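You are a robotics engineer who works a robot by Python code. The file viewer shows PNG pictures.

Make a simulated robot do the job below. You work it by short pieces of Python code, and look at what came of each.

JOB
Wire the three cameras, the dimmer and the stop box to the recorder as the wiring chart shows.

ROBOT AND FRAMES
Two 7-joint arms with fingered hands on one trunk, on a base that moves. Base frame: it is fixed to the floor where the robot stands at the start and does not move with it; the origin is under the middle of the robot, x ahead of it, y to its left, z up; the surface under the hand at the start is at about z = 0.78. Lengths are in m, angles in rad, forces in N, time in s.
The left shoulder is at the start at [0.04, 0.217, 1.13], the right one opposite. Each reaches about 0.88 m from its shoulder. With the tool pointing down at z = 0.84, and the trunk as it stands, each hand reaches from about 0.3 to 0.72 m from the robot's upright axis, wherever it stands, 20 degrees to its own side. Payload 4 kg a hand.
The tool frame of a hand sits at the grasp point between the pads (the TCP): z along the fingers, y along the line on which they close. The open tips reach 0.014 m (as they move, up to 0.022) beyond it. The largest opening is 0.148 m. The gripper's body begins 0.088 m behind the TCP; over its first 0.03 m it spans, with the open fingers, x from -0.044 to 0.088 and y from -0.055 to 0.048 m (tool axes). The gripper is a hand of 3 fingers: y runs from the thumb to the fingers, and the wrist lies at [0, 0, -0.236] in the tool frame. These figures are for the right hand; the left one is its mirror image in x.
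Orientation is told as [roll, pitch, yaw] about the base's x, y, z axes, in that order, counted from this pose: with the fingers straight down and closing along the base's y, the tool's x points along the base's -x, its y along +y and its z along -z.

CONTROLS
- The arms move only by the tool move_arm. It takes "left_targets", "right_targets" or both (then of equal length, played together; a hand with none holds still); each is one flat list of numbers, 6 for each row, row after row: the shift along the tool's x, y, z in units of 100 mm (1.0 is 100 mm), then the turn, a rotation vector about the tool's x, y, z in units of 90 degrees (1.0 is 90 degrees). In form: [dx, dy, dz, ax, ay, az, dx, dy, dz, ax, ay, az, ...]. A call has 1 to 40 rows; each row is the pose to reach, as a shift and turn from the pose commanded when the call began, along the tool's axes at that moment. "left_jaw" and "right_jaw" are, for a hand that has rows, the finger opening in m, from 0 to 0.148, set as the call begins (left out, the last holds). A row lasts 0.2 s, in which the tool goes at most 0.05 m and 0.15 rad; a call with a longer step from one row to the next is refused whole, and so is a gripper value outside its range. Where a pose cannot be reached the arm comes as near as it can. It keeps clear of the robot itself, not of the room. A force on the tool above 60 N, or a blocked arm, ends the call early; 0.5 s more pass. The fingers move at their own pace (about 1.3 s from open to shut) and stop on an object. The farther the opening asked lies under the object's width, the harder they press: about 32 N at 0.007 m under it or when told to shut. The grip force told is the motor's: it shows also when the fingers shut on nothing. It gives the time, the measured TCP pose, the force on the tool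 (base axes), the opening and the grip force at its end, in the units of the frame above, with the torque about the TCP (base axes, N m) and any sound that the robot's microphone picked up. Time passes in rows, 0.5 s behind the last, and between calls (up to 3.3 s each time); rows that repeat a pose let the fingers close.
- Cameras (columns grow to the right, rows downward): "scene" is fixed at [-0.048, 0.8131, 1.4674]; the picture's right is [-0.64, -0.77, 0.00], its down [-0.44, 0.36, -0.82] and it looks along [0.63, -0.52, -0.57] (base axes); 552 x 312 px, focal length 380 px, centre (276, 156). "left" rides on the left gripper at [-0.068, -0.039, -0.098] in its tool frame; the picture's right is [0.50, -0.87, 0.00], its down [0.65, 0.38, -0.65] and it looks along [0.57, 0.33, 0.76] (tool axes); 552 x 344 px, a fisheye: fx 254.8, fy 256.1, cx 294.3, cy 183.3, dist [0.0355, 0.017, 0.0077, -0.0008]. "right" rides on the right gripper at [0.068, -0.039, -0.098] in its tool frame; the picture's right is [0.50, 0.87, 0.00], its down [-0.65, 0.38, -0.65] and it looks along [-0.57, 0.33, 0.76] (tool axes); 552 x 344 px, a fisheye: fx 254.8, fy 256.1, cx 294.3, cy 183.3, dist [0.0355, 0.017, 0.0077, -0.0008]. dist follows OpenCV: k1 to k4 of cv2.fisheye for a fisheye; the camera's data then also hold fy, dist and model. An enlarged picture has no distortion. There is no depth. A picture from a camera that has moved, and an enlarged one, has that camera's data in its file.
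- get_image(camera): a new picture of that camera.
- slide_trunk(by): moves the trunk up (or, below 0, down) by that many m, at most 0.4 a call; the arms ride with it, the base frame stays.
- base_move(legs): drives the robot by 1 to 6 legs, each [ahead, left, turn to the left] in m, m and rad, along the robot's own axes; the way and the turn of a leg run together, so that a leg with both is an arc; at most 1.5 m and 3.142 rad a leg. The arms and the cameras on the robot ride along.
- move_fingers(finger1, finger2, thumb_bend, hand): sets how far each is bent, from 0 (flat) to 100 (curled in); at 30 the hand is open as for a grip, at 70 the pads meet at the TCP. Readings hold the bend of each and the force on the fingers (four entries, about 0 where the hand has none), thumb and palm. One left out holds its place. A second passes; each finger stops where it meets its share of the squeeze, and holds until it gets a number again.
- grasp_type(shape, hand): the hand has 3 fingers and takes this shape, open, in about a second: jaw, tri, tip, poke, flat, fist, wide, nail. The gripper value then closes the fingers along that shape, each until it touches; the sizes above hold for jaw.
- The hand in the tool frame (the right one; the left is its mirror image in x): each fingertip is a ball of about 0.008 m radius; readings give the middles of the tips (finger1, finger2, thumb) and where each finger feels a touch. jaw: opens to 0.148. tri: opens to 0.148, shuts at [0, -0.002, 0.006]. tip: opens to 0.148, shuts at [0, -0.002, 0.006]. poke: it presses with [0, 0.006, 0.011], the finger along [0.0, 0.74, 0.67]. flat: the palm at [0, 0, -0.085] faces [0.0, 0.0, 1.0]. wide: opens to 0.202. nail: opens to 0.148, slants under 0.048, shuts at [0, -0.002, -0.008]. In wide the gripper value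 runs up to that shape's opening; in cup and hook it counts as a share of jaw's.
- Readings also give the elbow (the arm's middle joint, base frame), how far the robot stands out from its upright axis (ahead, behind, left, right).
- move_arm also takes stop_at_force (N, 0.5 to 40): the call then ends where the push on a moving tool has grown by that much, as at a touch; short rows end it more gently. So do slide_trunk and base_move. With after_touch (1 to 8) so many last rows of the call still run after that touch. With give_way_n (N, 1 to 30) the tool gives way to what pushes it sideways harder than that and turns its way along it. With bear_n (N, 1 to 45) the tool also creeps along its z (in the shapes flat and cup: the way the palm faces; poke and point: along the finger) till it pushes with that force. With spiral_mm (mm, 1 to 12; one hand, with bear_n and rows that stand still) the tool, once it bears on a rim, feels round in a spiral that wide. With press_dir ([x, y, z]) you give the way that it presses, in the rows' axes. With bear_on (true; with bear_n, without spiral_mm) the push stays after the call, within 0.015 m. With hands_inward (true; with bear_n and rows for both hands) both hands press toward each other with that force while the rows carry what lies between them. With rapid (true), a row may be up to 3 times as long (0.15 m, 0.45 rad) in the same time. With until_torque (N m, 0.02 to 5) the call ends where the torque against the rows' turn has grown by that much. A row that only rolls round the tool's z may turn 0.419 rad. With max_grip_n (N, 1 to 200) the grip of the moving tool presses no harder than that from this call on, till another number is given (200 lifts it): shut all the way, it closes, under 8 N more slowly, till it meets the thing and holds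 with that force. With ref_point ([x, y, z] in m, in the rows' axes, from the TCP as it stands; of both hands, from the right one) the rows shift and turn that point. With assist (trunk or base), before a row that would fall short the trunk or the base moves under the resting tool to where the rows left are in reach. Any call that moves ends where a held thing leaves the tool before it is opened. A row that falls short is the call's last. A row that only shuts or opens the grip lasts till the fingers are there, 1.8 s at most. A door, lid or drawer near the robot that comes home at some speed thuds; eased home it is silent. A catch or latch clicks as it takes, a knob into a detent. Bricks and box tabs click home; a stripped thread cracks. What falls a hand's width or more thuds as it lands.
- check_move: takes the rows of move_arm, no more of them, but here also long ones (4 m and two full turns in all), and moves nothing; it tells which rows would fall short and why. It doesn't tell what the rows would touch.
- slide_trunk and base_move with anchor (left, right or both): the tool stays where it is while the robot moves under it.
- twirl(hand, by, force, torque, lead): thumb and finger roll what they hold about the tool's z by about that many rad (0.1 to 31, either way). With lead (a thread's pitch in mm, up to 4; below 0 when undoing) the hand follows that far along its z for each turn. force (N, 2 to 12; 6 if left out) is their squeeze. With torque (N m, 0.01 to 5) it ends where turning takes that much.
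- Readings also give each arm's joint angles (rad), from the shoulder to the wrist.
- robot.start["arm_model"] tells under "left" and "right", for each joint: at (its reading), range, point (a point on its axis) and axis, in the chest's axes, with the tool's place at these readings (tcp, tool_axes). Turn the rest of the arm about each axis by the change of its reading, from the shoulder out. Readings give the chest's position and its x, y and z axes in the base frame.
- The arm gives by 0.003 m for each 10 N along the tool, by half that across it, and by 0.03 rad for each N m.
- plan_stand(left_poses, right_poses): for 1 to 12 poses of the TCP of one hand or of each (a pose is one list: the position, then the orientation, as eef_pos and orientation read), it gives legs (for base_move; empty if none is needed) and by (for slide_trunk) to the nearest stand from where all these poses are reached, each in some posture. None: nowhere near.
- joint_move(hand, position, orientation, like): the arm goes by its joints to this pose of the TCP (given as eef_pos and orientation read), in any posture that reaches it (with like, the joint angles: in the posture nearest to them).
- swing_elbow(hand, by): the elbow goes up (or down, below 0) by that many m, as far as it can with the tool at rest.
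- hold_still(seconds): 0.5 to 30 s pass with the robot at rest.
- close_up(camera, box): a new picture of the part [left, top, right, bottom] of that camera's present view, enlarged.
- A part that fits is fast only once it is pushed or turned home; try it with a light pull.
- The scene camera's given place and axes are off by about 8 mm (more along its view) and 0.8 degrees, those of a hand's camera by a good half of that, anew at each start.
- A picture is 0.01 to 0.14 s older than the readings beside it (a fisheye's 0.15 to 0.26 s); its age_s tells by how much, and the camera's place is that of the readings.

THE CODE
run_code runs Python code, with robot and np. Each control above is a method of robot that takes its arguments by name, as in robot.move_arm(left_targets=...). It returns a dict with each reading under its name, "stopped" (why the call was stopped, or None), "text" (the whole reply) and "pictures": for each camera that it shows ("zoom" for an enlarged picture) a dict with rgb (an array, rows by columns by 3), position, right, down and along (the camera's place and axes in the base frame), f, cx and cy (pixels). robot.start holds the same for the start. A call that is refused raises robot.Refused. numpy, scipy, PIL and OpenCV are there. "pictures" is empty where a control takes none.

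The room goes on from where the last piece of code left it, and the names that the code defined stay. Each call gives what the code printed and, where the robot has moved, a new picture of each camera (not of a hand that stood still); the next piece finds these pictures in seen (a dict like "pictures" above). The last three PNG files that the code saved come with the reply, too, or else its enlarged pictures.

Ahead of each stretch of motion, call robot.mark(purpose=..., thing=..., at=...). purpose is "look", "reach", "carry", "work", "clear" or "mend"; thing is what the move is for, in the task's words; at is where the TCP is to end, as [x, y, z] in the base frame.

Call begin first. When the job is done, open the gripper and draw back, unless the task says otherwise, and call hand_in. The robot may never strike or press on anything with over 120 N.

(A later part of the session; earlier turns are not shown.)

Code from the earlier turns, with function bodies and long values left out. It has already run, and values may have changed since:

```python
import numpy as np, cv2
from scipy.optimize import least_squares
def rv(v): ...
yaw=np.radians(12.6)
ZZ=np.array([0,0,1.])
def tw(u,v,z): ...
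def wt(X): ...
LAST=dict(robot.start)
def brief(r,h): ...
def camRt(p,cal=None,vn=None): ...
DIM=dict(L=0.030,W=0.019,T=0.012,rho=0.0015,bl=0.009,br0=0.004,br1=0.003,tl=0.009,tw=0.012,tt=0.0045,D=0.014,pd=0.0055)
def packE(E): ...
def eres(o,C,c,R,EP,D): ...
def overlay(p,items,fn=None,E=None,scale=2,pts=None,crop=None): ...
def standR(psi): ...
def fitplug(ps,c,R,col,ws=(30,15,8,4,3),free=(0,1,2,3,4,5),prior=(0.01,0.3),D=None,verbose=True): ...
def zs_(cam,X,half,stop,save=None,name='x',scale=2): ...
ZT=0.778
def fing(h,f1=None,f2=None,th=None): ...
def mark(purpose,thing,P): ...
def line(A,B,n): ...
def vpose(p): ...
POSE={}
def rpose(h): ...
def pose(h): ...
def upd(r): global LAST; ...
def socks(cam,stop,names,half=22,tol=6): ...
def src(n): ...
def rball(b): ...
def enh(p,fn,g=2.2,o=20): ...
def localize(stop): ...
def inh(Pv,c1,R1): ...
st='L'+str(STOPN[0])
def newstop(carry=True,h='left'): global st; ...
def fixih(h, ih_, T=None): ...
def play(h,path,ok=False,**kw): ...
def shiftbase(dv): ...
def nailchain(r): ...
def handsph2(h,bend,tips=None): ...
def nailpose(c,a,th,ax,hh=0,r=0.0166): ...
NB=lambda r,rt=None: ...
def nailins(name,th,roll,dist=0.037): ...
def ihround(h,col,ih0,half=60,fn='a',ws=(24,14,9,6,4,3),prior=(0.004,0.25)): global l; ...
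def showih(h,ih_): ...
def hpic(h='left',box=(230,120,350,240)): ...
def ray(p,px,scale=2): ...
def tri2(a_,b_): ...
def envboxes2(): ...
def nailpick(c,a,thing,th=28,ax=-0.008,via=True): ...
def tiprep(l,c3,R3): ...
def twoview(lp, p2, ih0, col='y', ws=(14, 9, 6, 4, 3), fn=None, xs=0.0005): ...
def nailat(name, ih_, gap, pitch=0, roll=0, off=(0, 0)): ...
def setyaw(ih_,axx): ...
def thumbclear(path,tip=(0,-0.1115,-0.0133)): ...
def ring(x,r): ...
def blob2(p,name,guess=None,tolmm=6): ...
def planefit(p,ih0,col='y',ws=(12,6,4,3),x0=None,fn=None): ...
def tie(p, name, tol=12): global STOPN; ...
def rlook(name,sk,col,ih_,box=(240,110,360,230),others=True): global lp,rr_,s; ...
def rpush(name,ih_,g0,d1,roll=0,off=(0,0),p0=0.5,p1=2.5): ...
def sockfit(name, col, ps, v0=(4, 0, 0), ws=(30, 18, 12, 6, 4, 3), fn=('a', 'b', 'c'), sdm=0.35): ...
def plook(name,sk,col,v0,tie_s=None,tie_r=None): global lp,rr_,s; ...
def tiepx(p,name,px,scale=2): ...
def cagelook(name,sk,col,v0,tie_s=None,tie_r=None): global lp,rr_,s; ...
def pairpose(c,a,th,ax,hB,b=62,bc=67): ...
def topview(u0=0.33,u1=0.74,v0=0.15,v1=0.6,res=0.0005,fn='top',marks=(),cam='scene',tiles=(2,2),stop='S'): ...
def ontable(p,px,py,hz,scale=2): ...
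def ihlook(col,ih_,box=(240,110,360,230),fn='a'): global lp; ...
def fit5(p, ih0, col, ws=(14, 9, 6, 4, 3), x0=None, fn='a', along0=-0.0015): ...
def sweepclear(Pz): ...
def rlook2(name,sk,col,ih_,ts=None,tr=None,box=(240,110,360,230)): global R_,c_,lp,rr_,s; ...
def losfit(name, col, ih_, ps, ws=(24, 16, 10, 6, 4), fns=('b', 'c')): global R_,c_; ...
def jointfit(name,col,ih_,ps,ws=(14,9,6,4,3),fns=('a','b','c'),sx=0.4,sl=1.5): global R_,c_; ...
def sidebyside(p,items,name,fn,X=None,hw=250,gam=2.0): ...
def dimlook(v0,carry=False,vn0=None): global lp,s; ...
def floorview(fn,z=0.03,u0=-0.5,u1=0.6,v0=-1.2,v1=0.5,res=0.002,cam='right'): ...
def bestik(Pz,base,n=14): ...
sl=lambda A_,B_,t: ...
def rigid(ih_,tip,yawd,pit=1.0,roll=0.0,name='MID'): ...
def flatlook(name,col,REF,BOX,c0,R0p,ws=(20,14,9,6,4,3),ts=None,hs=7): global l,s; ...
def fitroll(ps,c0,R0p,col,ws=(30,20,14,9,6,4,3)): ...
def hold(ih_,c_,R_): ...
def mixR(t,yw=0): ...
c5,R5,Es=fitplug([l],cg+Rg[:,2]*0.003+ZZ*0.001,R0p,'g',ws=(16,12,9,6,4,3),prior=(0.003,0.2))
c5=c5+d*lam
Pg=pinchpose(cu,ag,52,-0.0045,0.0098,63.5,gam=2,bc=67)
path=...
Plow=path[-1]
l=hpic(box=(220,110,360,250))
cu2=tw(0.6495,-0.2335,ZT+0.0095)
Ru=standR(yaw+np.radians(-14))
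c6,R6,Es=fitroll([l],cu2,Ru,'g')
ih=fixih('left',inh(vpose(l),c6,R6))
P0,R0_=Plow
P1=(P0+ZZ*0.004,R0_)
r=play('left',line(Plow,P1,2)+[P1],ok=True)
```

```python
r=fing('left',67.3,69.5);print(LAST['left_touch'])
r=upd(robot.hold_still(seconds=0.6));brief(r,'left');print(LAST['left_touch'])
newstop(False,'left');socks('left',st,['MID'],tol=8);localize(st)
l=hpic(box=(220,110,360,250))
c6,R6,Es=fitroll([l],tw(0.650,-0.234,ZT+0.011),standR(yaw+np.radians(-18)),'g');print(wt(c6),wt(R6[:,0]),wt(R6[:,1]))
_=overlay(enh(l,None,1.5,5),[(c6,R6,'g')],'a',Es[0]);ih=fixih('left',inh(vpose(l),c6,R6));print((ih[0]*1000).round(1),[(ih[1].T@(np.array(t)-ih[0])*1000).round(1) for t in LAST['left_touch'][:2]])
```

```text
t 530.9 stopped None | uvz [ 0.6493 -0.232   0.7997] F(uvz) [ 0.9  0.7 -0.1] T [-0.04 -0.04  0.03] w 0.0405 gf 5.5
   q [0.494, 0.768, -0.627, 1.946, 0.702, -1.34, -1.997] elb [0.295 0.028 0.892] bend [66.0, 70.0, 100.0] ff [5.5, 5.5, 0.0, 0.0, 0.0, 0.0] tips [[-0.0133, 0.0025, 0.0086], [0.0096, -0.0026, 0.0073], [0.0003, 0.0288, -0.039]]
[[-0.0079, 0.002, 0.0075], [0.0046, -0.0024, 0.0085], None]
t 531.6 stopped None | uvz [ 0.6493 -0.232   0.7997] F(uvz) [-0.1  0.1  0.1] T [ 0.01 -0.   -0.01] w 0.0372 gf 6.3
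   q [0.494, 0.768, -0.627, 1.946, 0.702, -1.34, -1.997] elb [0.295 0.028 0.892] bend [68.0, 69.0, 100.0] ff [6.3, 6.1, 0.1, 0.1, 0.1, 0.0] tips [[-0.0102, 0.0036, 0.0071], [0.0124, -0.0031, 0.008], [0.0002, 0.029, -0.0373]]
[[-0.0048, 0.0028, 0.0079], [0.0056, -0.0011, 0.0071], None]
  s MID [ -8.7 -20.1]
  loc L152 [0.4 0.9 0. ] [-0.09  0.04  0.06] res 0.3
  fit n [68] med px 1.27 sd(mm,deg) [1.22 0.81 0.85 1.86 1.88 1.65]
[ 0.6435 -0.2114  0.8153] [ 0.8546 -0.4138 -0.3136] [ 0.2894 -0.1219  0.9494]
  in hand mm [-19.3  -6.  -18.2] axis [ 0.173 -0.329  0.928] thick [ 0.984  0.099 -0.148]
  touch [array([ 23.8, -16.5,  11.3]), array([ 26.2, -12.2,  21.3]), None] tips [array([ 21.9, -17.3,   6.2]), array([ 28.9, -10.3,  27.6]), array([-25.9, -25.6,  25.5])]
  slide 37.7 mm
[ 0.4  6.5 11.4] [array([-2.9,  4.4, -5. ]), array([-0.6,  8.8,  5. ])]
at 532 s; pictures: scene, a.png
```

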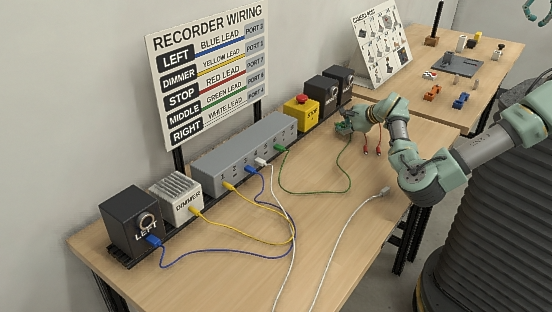

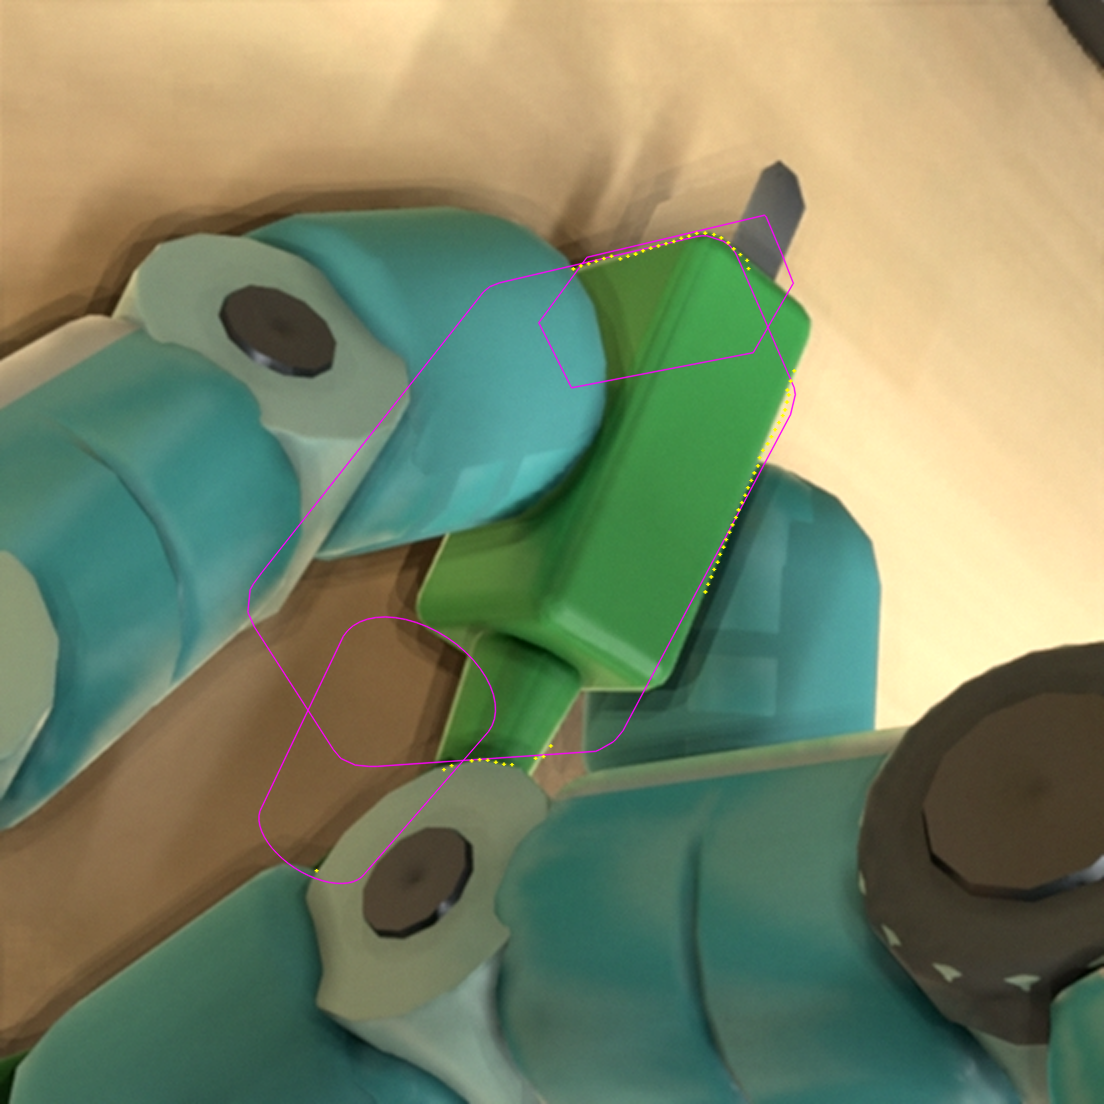

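```python
Pv=vpose(l);best=None
for yw in (-5,5,15):
  for rl in (-15,0):
    R0p=standR(yaw+np.radians(-14+yw))@rv([np.radians(rl),0,0]);c0=Pv[0]+Pv[1]@np.array([0.0,0.001,0.011])
    c_,R_,Es=fitplug([l],c0,R0p,'g',ws=(30,20,14,9,6,4,3),prior=(0.002,0.15),verbose=False);EP=packE(Es[0]);e=np.abs(eres(*camRt(l),c_,R_,EP,DIM));sc=(e<0.0002).sum()
    if best is None or sc>best[0]: best=(sc,c_,R_,Es)
sc,c6,R6,Es=best;print(sc,wt(c6),wt(R6[:,0]),wt(R6[:,1]))
_=overlay(enh(l,None,1.5,5),[(c6,R6,'g')],'a',Es[0]);ih=fixih('left',inh(vpose(l),c6,R6));print((ih[0]*1000).round(1),[(ih[1].T@(np.array(t)-ih[0])*1000).round(1) for t in LAST['left_touch'][:2]],wt(Pv[0]+Pv[1]@ih[0]))
```

```text
103 [ 0.6548 -0.2317  0.7967] [ 0.9441 -0.2333 -0.2328] [0.2883 0.2424 0.9263]
  in hand mm [-2.8 -1.4  6. ] axis [-0.024 -0.416  0.909] thick [ 0.951 -0.29  -0.107]
  touch [array([ 0. , -3.7, -3.3]), array([ 0.6, -3.3,  7.8]), None] tips [array([-0.9, -2.4, -8.6]), array([ 2.1, -4. , 14.7]), array([-52.1,  -9.6,  -1.3])]
  slide 6.6 mm
[ 0.7  0.5 11.2] [array([-3.9,  1.1, -5.6]), array([-3.2,  1.6,  5.6])] [ 0.6566 -0.2358  0.792 ]
at 532 s; pictures: a.png
```

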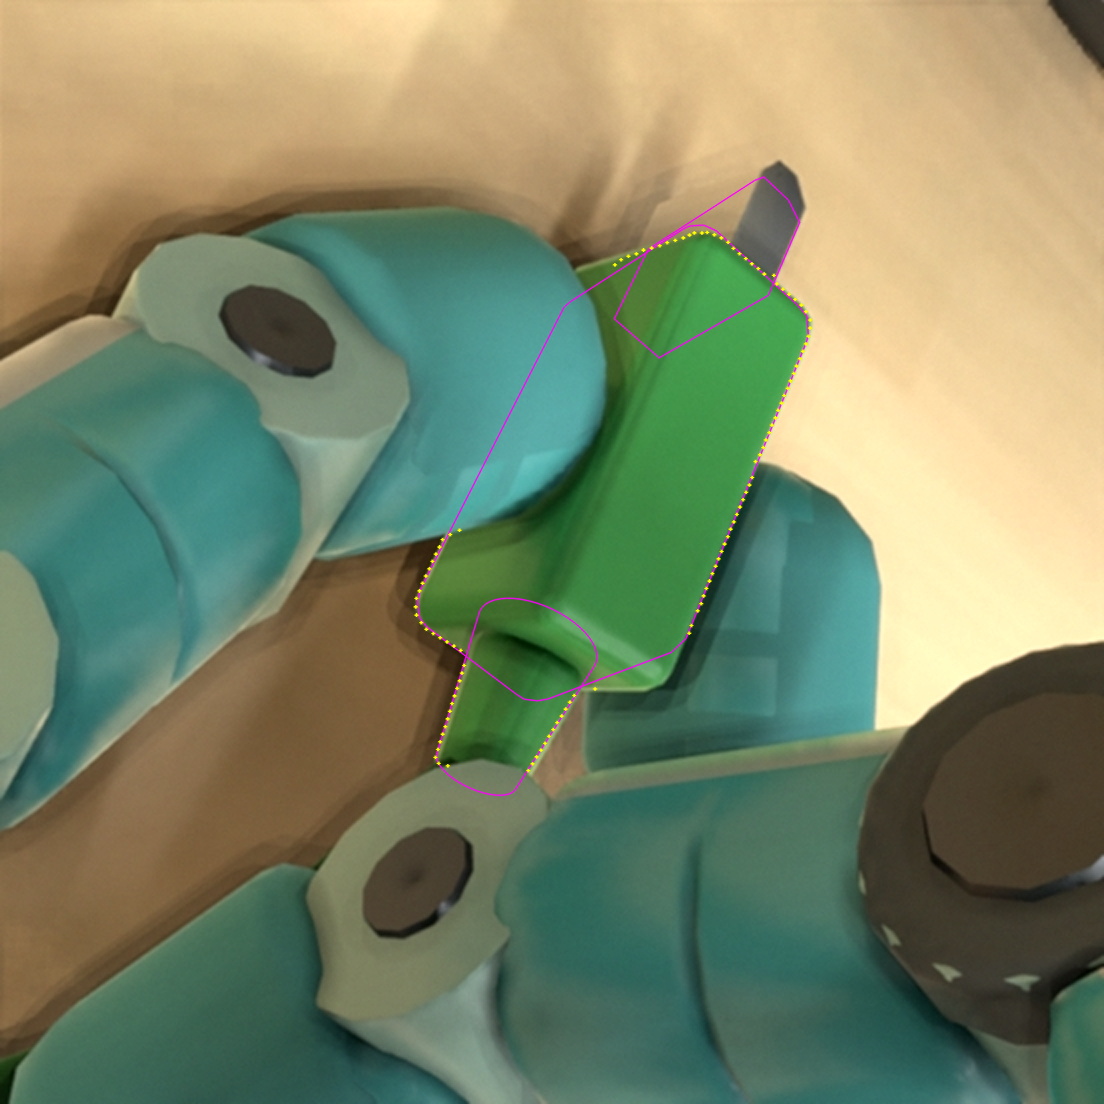

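```python
def pnp(p,px,obj,c0,R0p,scale=2):
    o,C=camRt(p);px=(np.array(px,float)+0.5)/scale-0.5;obj=np.array(obj)*1e-3
    def f(v):
        R_=R0p@rv(v[3:]);Y=(c0+v[:3]*0.01+obj@R_.T-o)@C;return np.r_[(np.stack([p['cx']+p['f']*Y[:,0]/Y[:,2],p['cy']+p['f']*Y[:,1]/Y[:,2]],1)-px).ravel(),v[:3]*2]
    r_=least_squares(f,np.zeros(6));print('  pnp res',np.abs(r_.fun).max().round(1));return c0+r_.x[:3]*0.01,R0p@rv(r_.x[3:])
a_,b_,t_=14.6,8.0,5.5
c6,R6=pnp(l,[(712,235),(808,318),(665,688),(548,605),(420,608),(578,268)],[(a_,b_,-t_),(a_,b_,t_),(-a_,b_,t_),(-a_,b_,-t_),(-a_,-b_,-t_),(a_,-b_,-t_)],Pv[0]+Pv[1]@np.array([0.0,0.001,0.011]),standR(yaw+np.radians(-8)))
c6,R6,Es=fitplug([l],c6,R6,'g',ws=(9,6,4,3),prior=(0.002,0.1));print(wt(c6),wt(R6[:,0]),wt(R6[:,1]))
_=overlay(enh(l,None,1.5,5),[(c6,R6,'g')],'a',Es[0]);ih=fixih('left',inh(vpose(l),c6,R6));print((ih[0]*1000).round(1),[(ih[1].T@(np.array(t)-ih[0])*1000).round(1) for t in LAST['left_touch'][:2]],wt(Pv[0]+Pv[1]@ih[0]))
```

```text
pnp res 2.9
  fit n [124] med px 0.40 sd(mm,deg) [0.11 0.17 0.11 0.42 0.6  0.9 ]
[ 0.6554 -0.2337  0.7943] [ 0.9938 -0.0851 -0.0711] [0.0851 0.1747 0.9809]
  in hand mm [-1.  -0.2  8.5] axis [-0.18  -0.549  0.816] thick [ 0.965 -0.258  0.039]
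  touch [array([-1.4, -1.3, -4.5]), array([-1.8,  0.3,  6.6]), None] tips [array([-1.5, -0.5, -9.9]), array([-1.2,  0.1, 13.7]), array([-53.6,   3. ,  -8.2])]
  slide 2.2 mm
[ 0.2  0.5 10.2] [array([-2.3,  0.5, -5.5]), array([-2.7,  2.1,  5.5])] [ 0.6561 -0.2351  0.7926]
at 532 s; pictures: a.png
```

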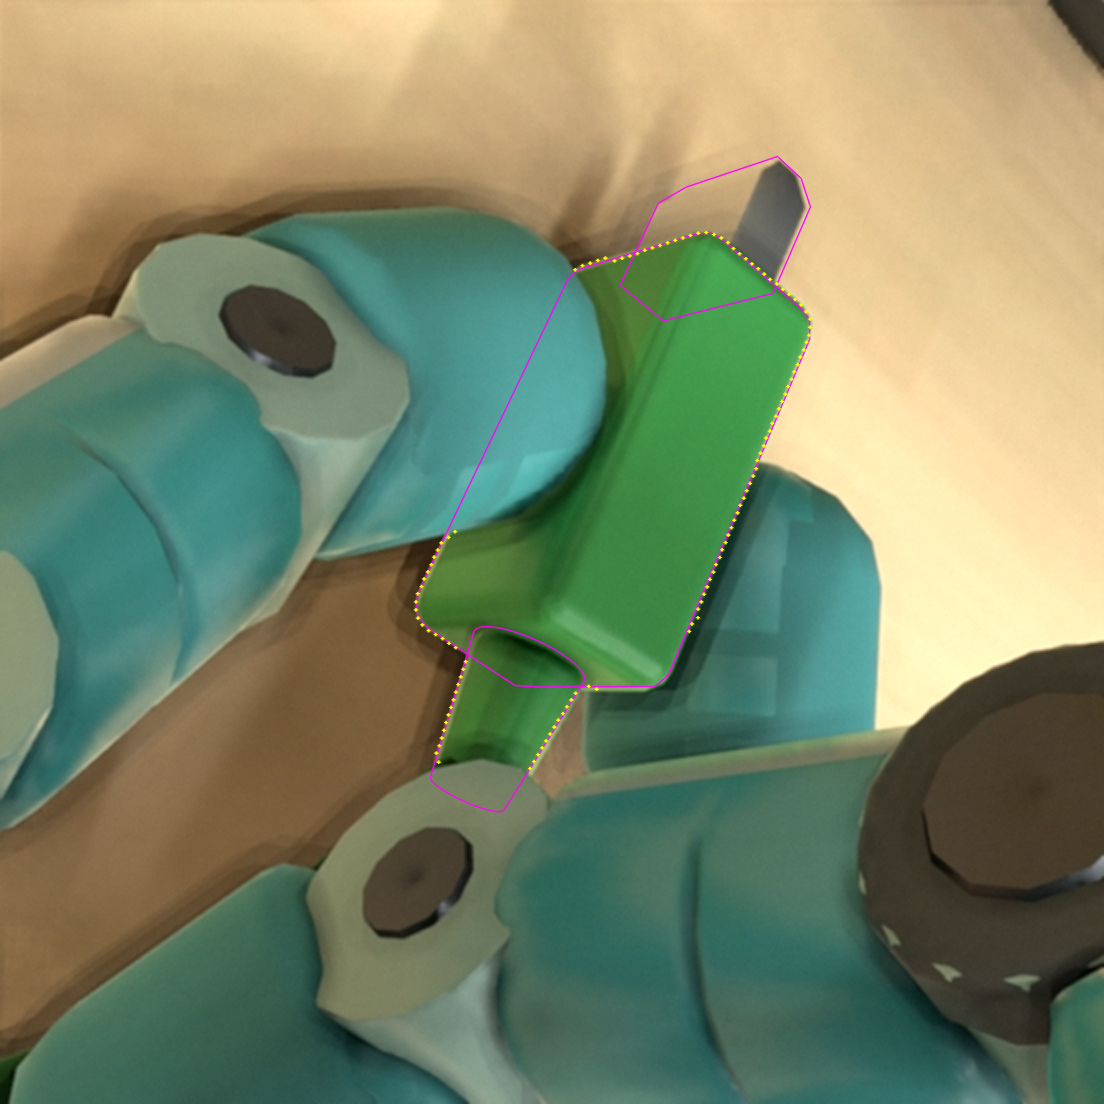

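```python
from PIL import Image
a_=robot.get_image(camera='scene')['pictures']['scene'];b_=robot.get_image(camera='left')['pictures']['left']
Image.fromarray(a_['rgb']).resize((1104,624),Image.LANCZOS).save('a.png');Image.fromarray(b_['rgb']).resize((1104,688),Image.LANCZOS).save('b.png')
z_=hpic();Image.fromarray(z_['rgb']).save('c.png')
print(LAST['left_touch'],LAST['left_fingertips'],LAST.get('left_finger_forces'))
print([k for k in LAST.keys()])
```

```text
[[-0.0048, 0.0028, 0.0079], [0.0056, -0.0011, 0.0071], None] [[-0.0102, 0.0036, 0.0071], [0.0124, -0.0031, 0.008], [0.0002, 0.029, -0.0373]] None
['stopped', 'text', 'clock', 'left_eef_pos', 'left_orientation', 'left_contact_force', 'left_torque', 'left_grip_width', 'left_gripper_force', 'left_shape', 'left_bend', 'left_finger forces', 'left_fingertips', 'left_joint angles', 'left_elbow', 'right_eef_pos', 'right_orientation', 'right_contact_force', 'right_torque', 'right_grip_width', 'right_gripper_force', 'right_shape', 'right_bend', 'right_finger forces', 'right_fingertips', 'right_joint angles', 'right_elbow', 'trunk travel left (down, up)', 'robot x, y, heading', 'stands out', 'chest position', 'chest axes', 'pictures', 'arm_model', "left joints allow a turn about the tool's z of", 'left_mean force', 'right_mean force', 'a touch in row 9; it went on from row 10', 'left_touch', 'stopped in row 13 (left hand)', 'stopped in row 8 (left hand)', 'stopped in row 3 (left hand)', 'stopped in row 10 (left hand)', 'heard', 'stopped in row 11 (left hand)', 'stopped in row 4 (left hand)', 'stopped in row 5 (left hand)', "right joints allow a turn about the tool's z of", 'stopped in row 7 (left hand)', 'stopped in row 18 (left hand)', 'stopped in row 6 (left hand)', 'stopped in row 9 (left hand)', 'stopped in row 12 (left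 hand)']
at 532 s; pictures: a.png, b.png, c.png
```

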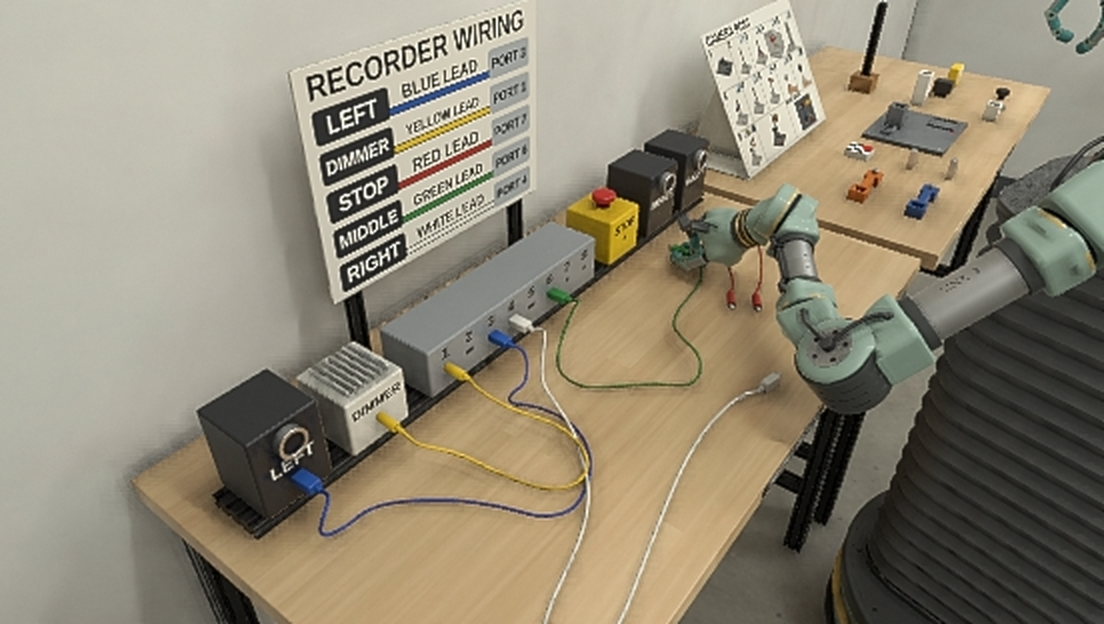

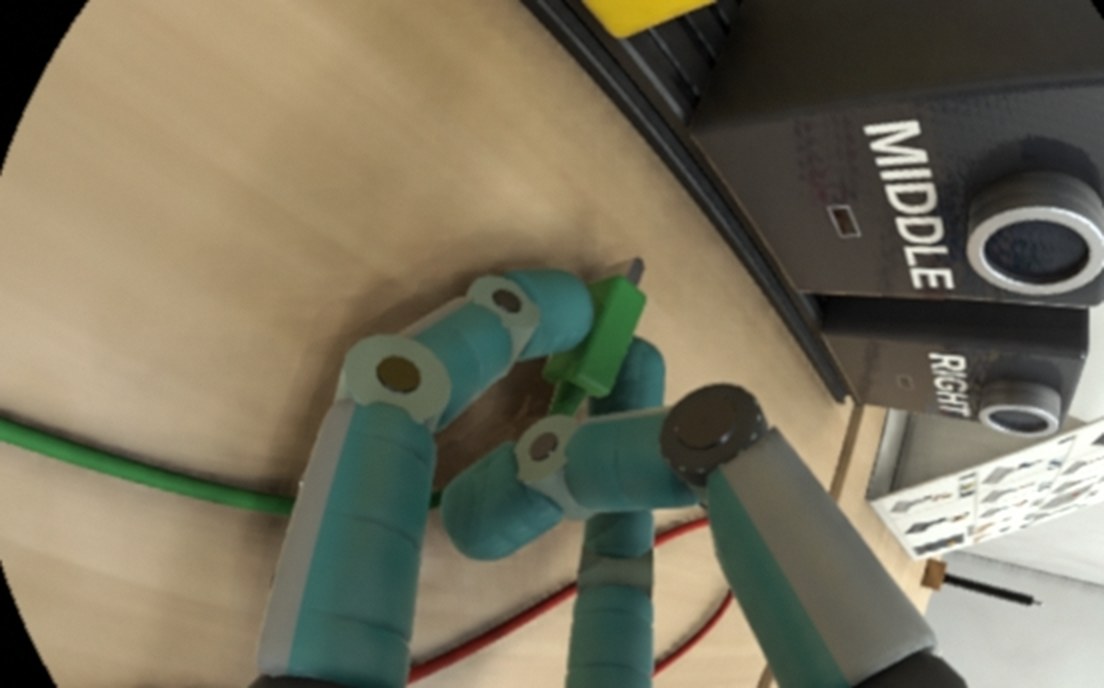

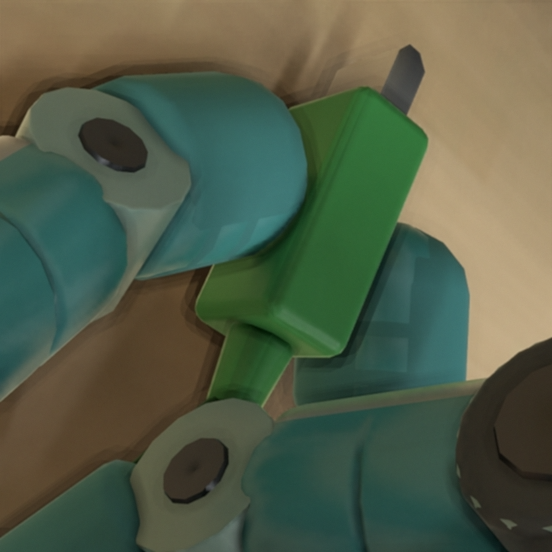

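```python
ih_old=ih
mark('reach','green plug',pose('left')[0])
r=fing('left',69.5,69.5)
print(LAST['left_touch'])
newstop(True,'left');lw=hpic();Pv=vpose(lw)
c1,R1,Es=fitplug([lw],Pv[0]+Pv[1]@ih[0],Pv[1]@ih[1],'g',ws=(30,20,14,9,6,4,3),prior=(0.004,0.2))
overlay(enh(lw,None,1.3,5),[(c1,R1,'g')],'a',Es[0]);ih1=inh(Pv,c1,R1);print('world',wt(c1),wt(R1[:,0]))
ih2=fixih('left',ih1);print(ih2)
```

```text
t 533.0 stopped None | uvz [ 0.6504 -0.2333  0.8036] F(uvz) [ 0.7 -2.4  5.9] T [-0.11 -0.03  0.04] w 0.0352 gf 5.3
   q [0.496, 0.766, -0.623, 1.948, 0.703, -1.339, -1.995] elb [0.294 0.031 0.897] bend [65.0, 65.0, 100.0] ff [2.6, 7.6, 0.0, 0.1, 0.0, 0.0] tips [[-0.0111, 0.0105, 0.0086], [0.0126, 0.0159, 0.0049], [0.0002, 0.029, -0.0373]]
[[-0.0059, 0.0108, 0.0071], [0.012, 0.0203, 0.0077], None]
  fit n [55] med px 2.13 sd(mm,deg) [0.14 1.51 0.16 1.59 0.33 2.58]
  in hand mm [-7.3 -1.7  7.4] axis [-0.288 -0.693  0.66 ] thick [ 0.796 -0.557 -0.237]
  touch [array([-9.3, -6.2, -5.8]), array([-20.7, -20.5,   3. ]), None] tips [array([ -6.6,  -4.4, -10.1]), array([-19.6, -16.8,   6.6]), array([-53. ,  13.8,  -0.5])]
world [ 0.6571 -0.2295  0.7996] [0.9895 0.0302 0.1413]
  slide -30.9 mm
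(array([-0.0228, -0.0108, -0.0177]), array([[-0.2882, -0.5324,  0.7959],
       [-0.6933, -0.4573, -0.557 ],
       [ 0.6605, -0.7123, -0.2374]]))
at 533 s; pictures: scene, left, a.png
```

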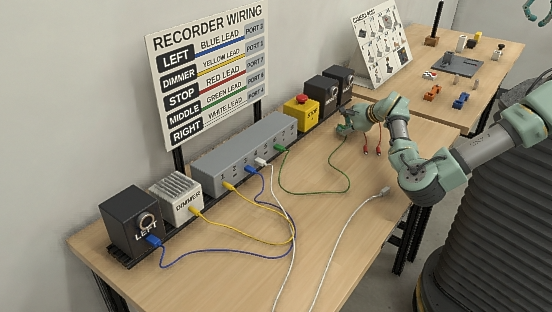

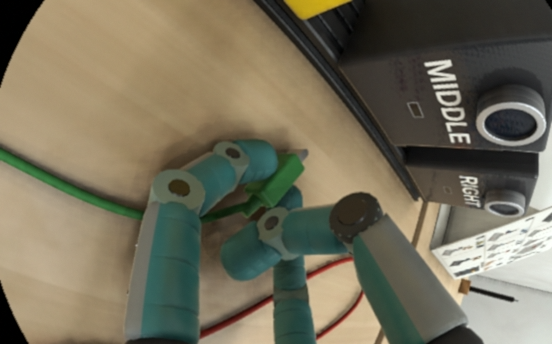

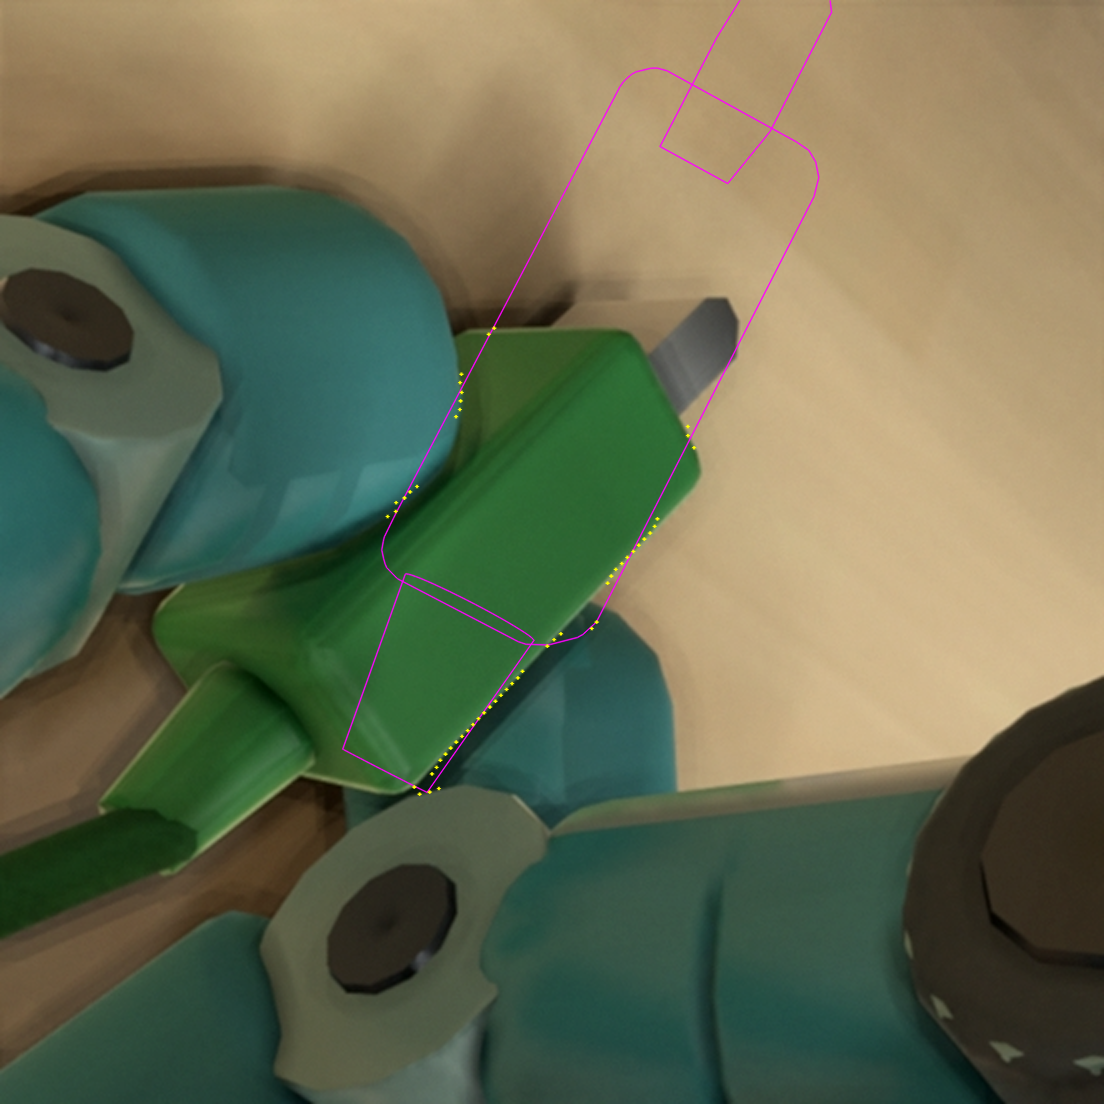

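```python
lw=hpic(box=(225,130,345,250));Image.fromarray(cv2.resize(lw['rgb'],None,fx=2,fy=2,interpolation=cv2.INTER_CUBIC)).save('a.png')
s=zs_('scene',tw(0.655,-0.233,0.79),22,'S',name='s');Image.fromarray(cv2.resize(s['rgb'],None,fx=2,fy=2,interpolation=cv2.INTER_CUBIC)).save('b.png')
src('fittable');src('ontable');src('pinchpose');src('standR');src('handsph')
```

```text
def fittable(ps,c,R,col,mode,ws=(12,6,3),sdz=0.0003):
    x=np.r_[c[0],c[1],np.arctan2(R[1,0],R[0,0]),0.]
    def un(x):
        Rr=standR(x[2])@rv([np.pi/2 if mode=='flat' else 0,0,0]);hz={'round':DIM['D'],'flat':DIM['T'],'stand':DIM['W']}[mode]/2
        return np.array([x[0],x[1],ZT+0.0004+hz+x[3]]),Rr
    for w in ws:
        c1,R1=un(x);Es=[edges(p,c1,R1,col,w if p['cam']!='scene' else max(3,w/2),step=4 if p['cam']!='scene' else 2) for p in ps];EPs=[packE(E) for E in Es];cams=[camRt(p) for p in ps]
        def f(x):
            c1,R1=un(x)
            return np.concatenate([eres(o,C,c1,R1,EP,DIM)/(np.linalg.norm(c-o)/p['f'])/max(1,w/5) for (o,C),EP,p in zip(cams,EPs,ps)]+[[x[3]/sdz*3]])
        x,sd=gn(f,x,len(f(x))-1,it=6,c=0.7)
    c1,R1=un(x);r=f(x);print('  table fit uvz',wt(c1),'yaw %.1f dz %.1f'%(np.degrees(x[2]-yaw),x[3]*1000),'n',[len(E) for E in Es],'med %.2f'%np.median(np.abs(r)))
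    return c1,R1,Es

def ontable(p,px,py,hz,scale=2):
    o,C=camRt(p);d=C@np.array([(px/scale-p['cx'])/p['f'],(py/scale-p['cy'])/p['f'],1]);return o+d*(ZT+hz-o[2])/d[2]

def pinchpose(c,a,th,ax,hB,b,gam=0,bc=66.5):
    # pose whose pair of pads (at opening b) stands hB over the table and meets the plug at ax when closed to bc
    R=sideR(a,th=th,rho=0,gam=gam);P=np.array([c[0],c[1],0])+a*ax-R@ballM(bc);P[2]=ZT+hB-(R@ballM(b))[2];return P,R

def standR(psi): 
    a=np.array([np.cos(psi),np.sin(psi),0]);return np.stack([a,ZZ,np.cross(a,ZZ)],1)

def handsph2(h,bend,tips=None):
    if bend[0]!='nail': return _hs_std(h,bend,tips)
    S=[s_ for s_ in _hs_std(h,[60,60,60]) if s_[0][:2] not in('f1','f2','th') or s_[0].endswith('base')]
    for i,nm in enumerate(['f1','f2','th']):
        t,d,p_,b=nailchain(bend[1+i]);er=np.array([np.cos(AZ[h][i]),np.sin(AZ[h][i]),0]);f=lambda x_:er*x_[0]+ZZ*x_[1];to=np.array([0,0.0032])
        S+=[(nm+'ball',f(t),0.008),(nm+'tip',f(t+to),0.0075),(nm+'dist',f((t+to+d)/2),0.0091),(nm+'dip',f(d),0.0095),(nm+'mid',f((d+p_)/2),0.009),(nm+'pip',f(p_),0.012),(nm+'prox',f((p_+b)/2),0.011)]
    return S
at 535 s; pictures: a.png, b.png
```

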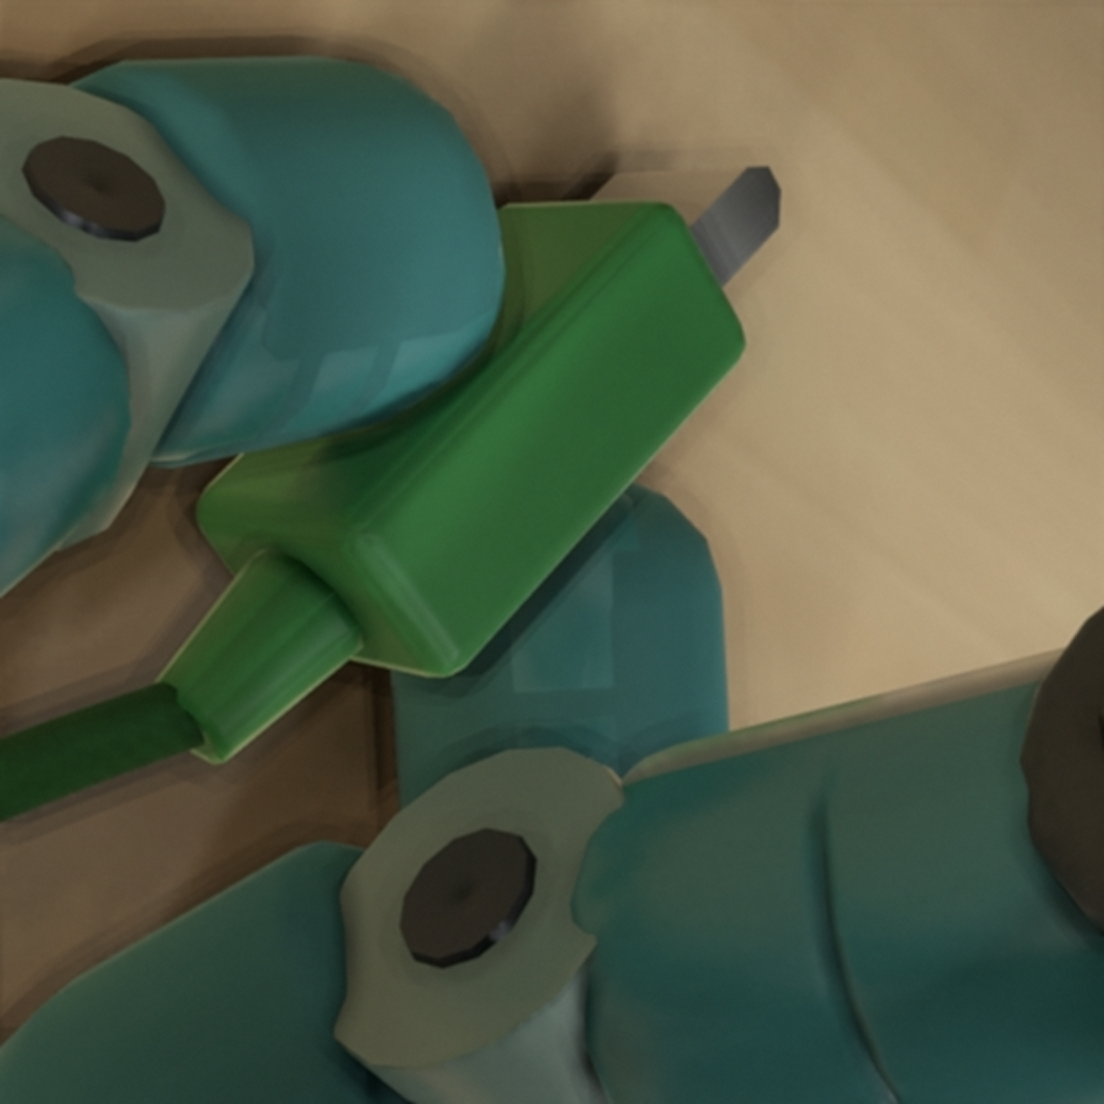

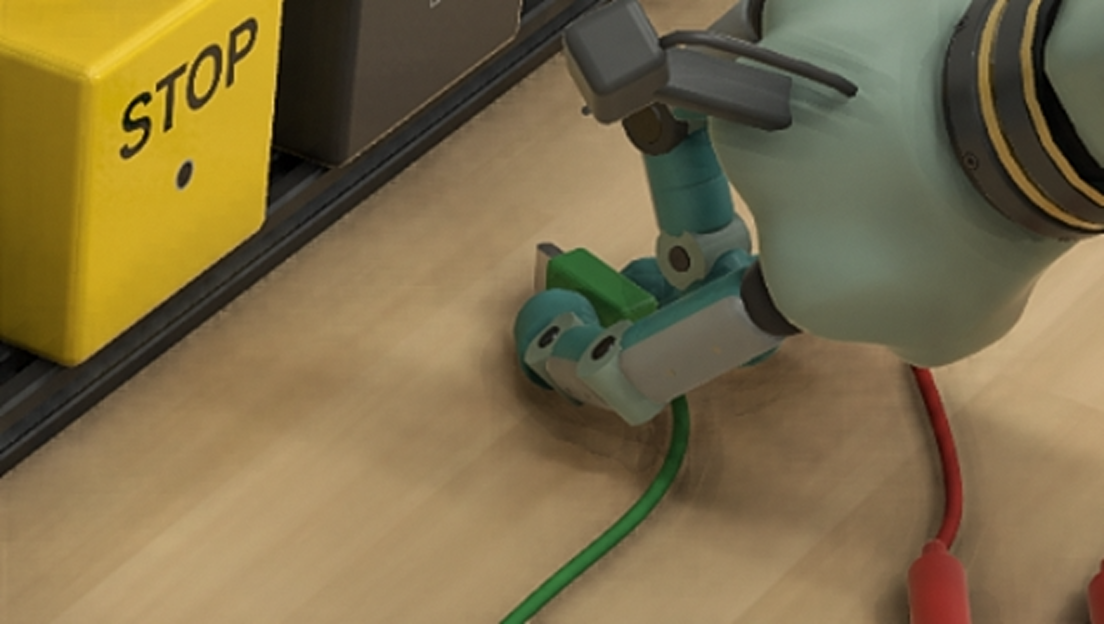

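```python
Pv=vpose(lw)
c0,R0p=pnp(lw,[(670,204),(744,345),(446,676),(360,537),(198,512),(773,185)],[(14.3,8,-5.6),(14.3,8,5.6),(-14.3,8,5.6),(-14.3,8,-5.6),(-14.3,-8,-5.6),(24.4,4,0)],Pv[0]+Pv[1]@ih[0],Pv[1]@ih[1])
c1,R1,Es=fitplug([lw],c0,R0p,'g',ws=(14,9,6,4,3),prior=(0.004,0.1))
overlay(enh(lw,None,1.3,5),[(c1,R1,'g')],'a',Es[0]);ih1=inh(Pv,c1,R1);print('world',wt(c1),wt(R1[:,0]),wt(R1[:,2]))
print('tips world',[wt(Pv[0]+Pv[1]@np.array(t)) for t in LAST['left_fingertips']])
print('touch world',[wt(Pv[0]+Pv[1]@np.array(t)) for t in LAST['left_touch'][:2]])
print(wt(Pv[0]),wt(rpose('left')[0]),wt(pose('left')[0]),wt(Pv[1][:,2]),wt(Pv[1][:,0]))
overlay(enh(s,None,1.3,5),[(c1,R1,'g')],'b')
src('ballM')
```

```text
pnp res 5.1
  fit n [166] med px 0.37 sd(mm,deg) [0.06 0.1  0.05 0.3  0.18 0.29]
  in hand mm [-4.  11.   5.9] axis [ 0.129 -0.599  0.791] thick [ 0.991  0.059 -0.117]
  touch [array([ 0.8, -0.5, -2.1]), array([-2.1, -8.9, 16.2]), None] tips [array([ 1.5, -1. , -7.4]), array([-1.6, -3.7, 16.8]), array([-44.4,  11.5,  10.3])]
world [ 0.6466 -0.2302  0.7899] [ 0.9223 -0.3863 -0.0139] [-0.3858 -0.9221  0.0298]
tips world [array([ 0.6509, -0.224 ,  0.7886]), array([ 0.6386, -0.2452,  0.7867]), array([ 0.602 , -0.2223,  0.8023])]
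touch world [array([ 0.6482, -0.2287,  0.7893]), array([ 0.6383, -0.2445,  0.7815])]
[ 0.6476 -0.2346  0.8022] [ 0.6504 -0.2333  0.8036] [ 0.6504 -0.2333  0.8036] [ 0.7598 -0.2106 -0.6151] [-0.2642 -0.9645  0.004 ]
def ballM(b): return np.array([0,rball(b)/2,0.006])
at 535 s; pictures: a.png, b.png
```

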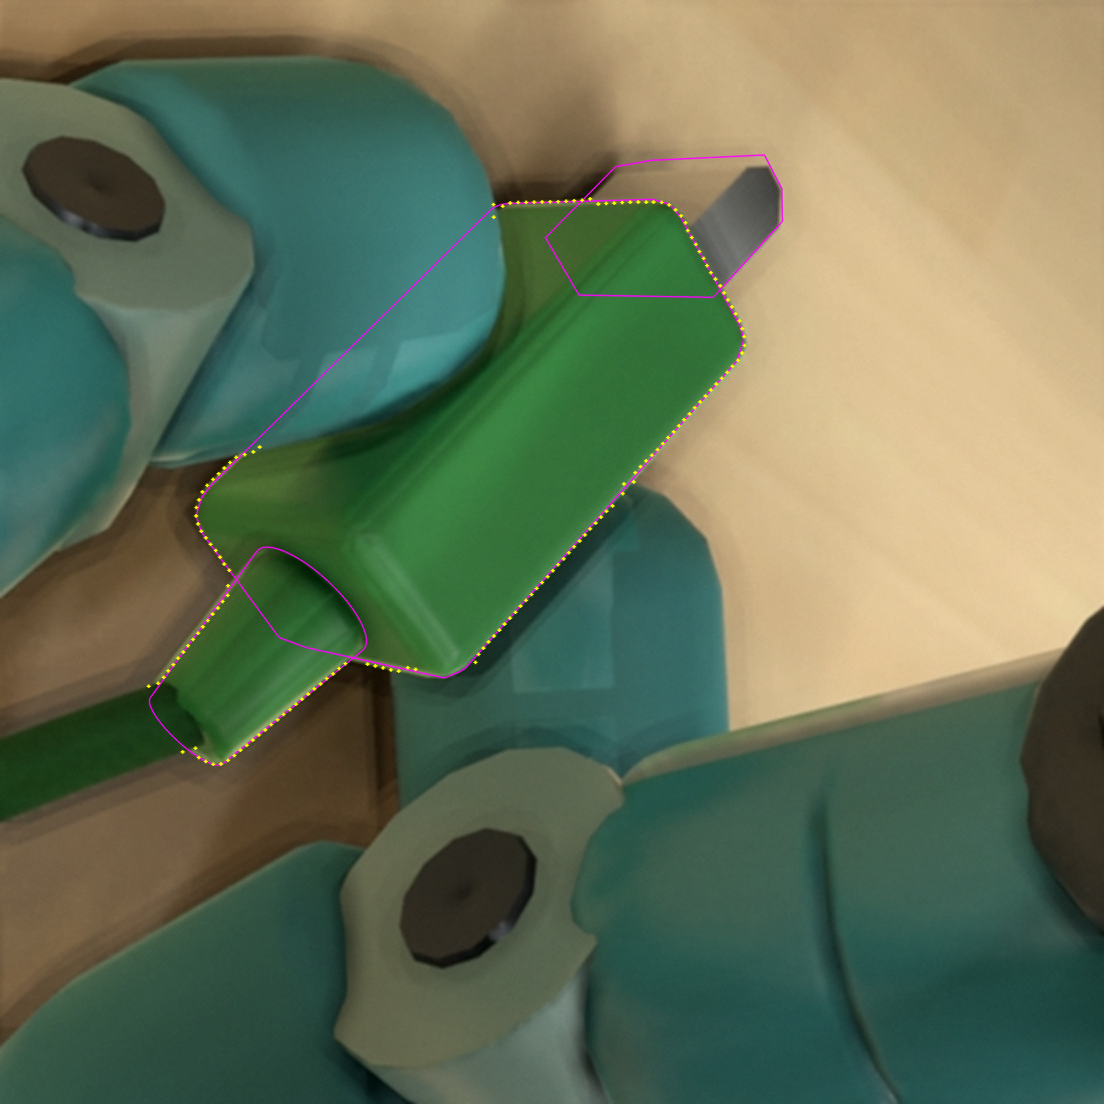

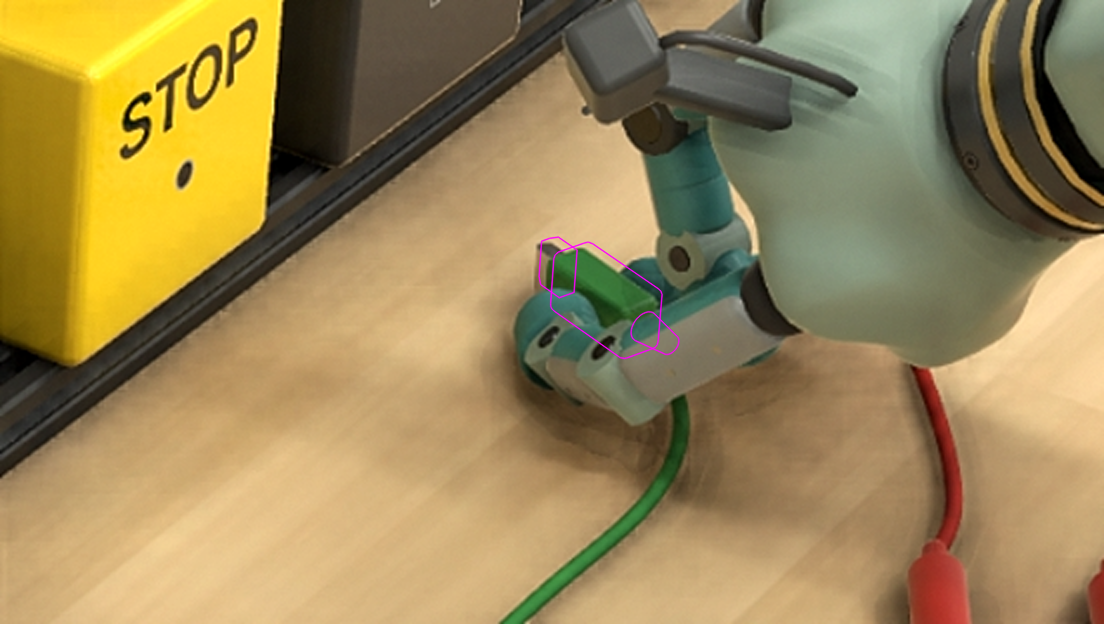

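```python
r=upd(robot.hold_still(seconds=0.5));brief(r,'left');print(LAST['left_touch'])
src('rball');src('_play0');print([ (b,round(rball(b)*1000,1)) for b in (62,63,64,65,66,67,68,69,70)])
```

```text
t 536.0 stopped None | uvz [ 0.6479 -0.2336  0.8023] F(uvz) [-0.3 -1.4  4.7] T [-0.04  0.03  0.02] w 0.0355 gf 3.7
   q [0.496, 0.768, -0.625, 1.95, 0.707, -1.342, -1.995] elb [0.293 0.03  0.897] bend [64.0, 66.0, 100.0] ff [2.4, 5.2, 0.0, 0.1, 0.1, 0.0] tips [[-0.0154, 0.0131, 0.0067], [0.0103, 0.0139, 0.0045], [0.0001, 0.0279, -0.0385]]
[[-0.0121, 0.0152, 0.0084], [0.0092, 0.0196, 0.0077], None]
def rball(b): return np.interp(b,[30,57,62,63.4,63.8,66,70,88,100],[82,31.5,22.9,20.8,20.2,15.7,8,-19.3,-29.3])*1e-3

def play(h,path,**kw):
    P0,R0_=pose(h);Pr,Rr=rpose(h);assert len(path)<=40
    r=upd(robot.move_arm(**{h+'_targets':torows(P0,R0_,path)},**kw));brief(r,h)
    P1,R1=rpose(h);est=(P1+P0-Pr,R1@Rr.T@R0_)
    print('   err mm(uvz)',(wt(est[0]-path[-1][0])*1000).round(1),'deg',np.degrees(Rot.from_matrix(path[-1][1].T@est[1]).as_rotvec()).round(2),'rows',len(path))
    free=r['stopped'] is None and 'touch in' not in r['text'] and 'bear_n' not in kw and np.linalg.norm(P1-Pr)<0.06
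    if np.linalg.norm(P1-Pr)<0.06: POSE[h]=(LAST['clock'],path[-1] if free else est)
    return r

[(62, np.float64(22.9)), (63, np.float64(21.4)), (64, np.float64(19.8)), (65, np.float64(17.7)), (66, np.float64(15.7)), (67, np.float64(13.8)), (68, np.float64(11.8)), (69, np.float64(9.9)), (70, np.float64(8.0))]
at 536 s; pictures: scene
```

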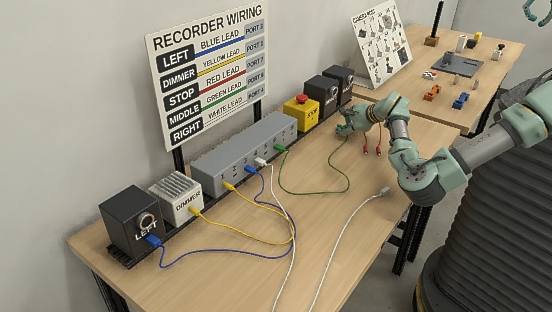

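```python
mark('mend','green plug',rpose('left')[0])
r=fing('left',63.5,63.5);print(LAST['left_touch'])
newstop(True,'left');lw=hpic(box=(225,130,345,250));Pv=vpose(lw)
c2,R2,Es=fitplug([lw],c1,R1,'g',ws=(30,20,14,9,6,4,3),prior=(0.004,0.15))
overlay(enh(lw,None,1.3,5),[(c2,R2,'g')],'a',Es[0]);ih1=inh(Pv,c2,R2);print('world',wt(c2),wt(R2[:,0]),wt(R2[:,2]));print(wt(Pv[0]))
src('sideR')
```

```text
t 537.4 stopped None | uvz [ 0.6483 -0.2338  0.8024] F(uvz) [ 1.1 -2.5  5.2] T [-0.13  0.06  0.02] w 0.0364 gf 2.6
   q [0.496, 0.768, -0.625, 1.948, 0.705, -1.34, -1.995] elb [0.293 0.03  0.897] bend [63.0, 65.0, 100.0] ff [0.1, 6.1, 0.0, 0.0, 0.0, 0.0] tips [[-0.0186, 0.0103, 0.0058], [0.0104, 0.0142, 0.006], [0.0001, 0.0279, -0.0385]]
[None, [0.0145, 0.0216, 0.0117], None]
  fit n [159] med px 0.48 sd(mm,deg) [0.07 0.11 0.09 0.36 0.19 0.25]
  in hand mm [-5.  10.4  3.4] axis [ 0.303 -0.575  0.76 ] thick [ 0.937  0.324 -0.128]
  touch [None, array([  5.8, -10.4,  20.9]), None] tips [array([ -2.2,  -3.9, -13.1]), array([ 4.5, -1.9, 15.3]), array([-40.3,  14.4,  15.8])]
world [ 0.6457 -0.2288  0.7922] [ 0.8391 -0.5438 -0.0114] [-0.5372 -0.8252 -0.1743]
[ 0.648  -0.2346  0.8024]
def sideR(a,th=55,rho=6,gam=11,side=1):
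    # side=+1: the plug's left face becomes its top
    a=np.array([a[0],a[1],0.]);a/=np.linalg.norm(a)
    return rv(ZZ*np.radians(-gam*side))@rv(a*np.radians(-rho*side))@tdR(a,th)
at 537 s; pictures: scene, a.png
```

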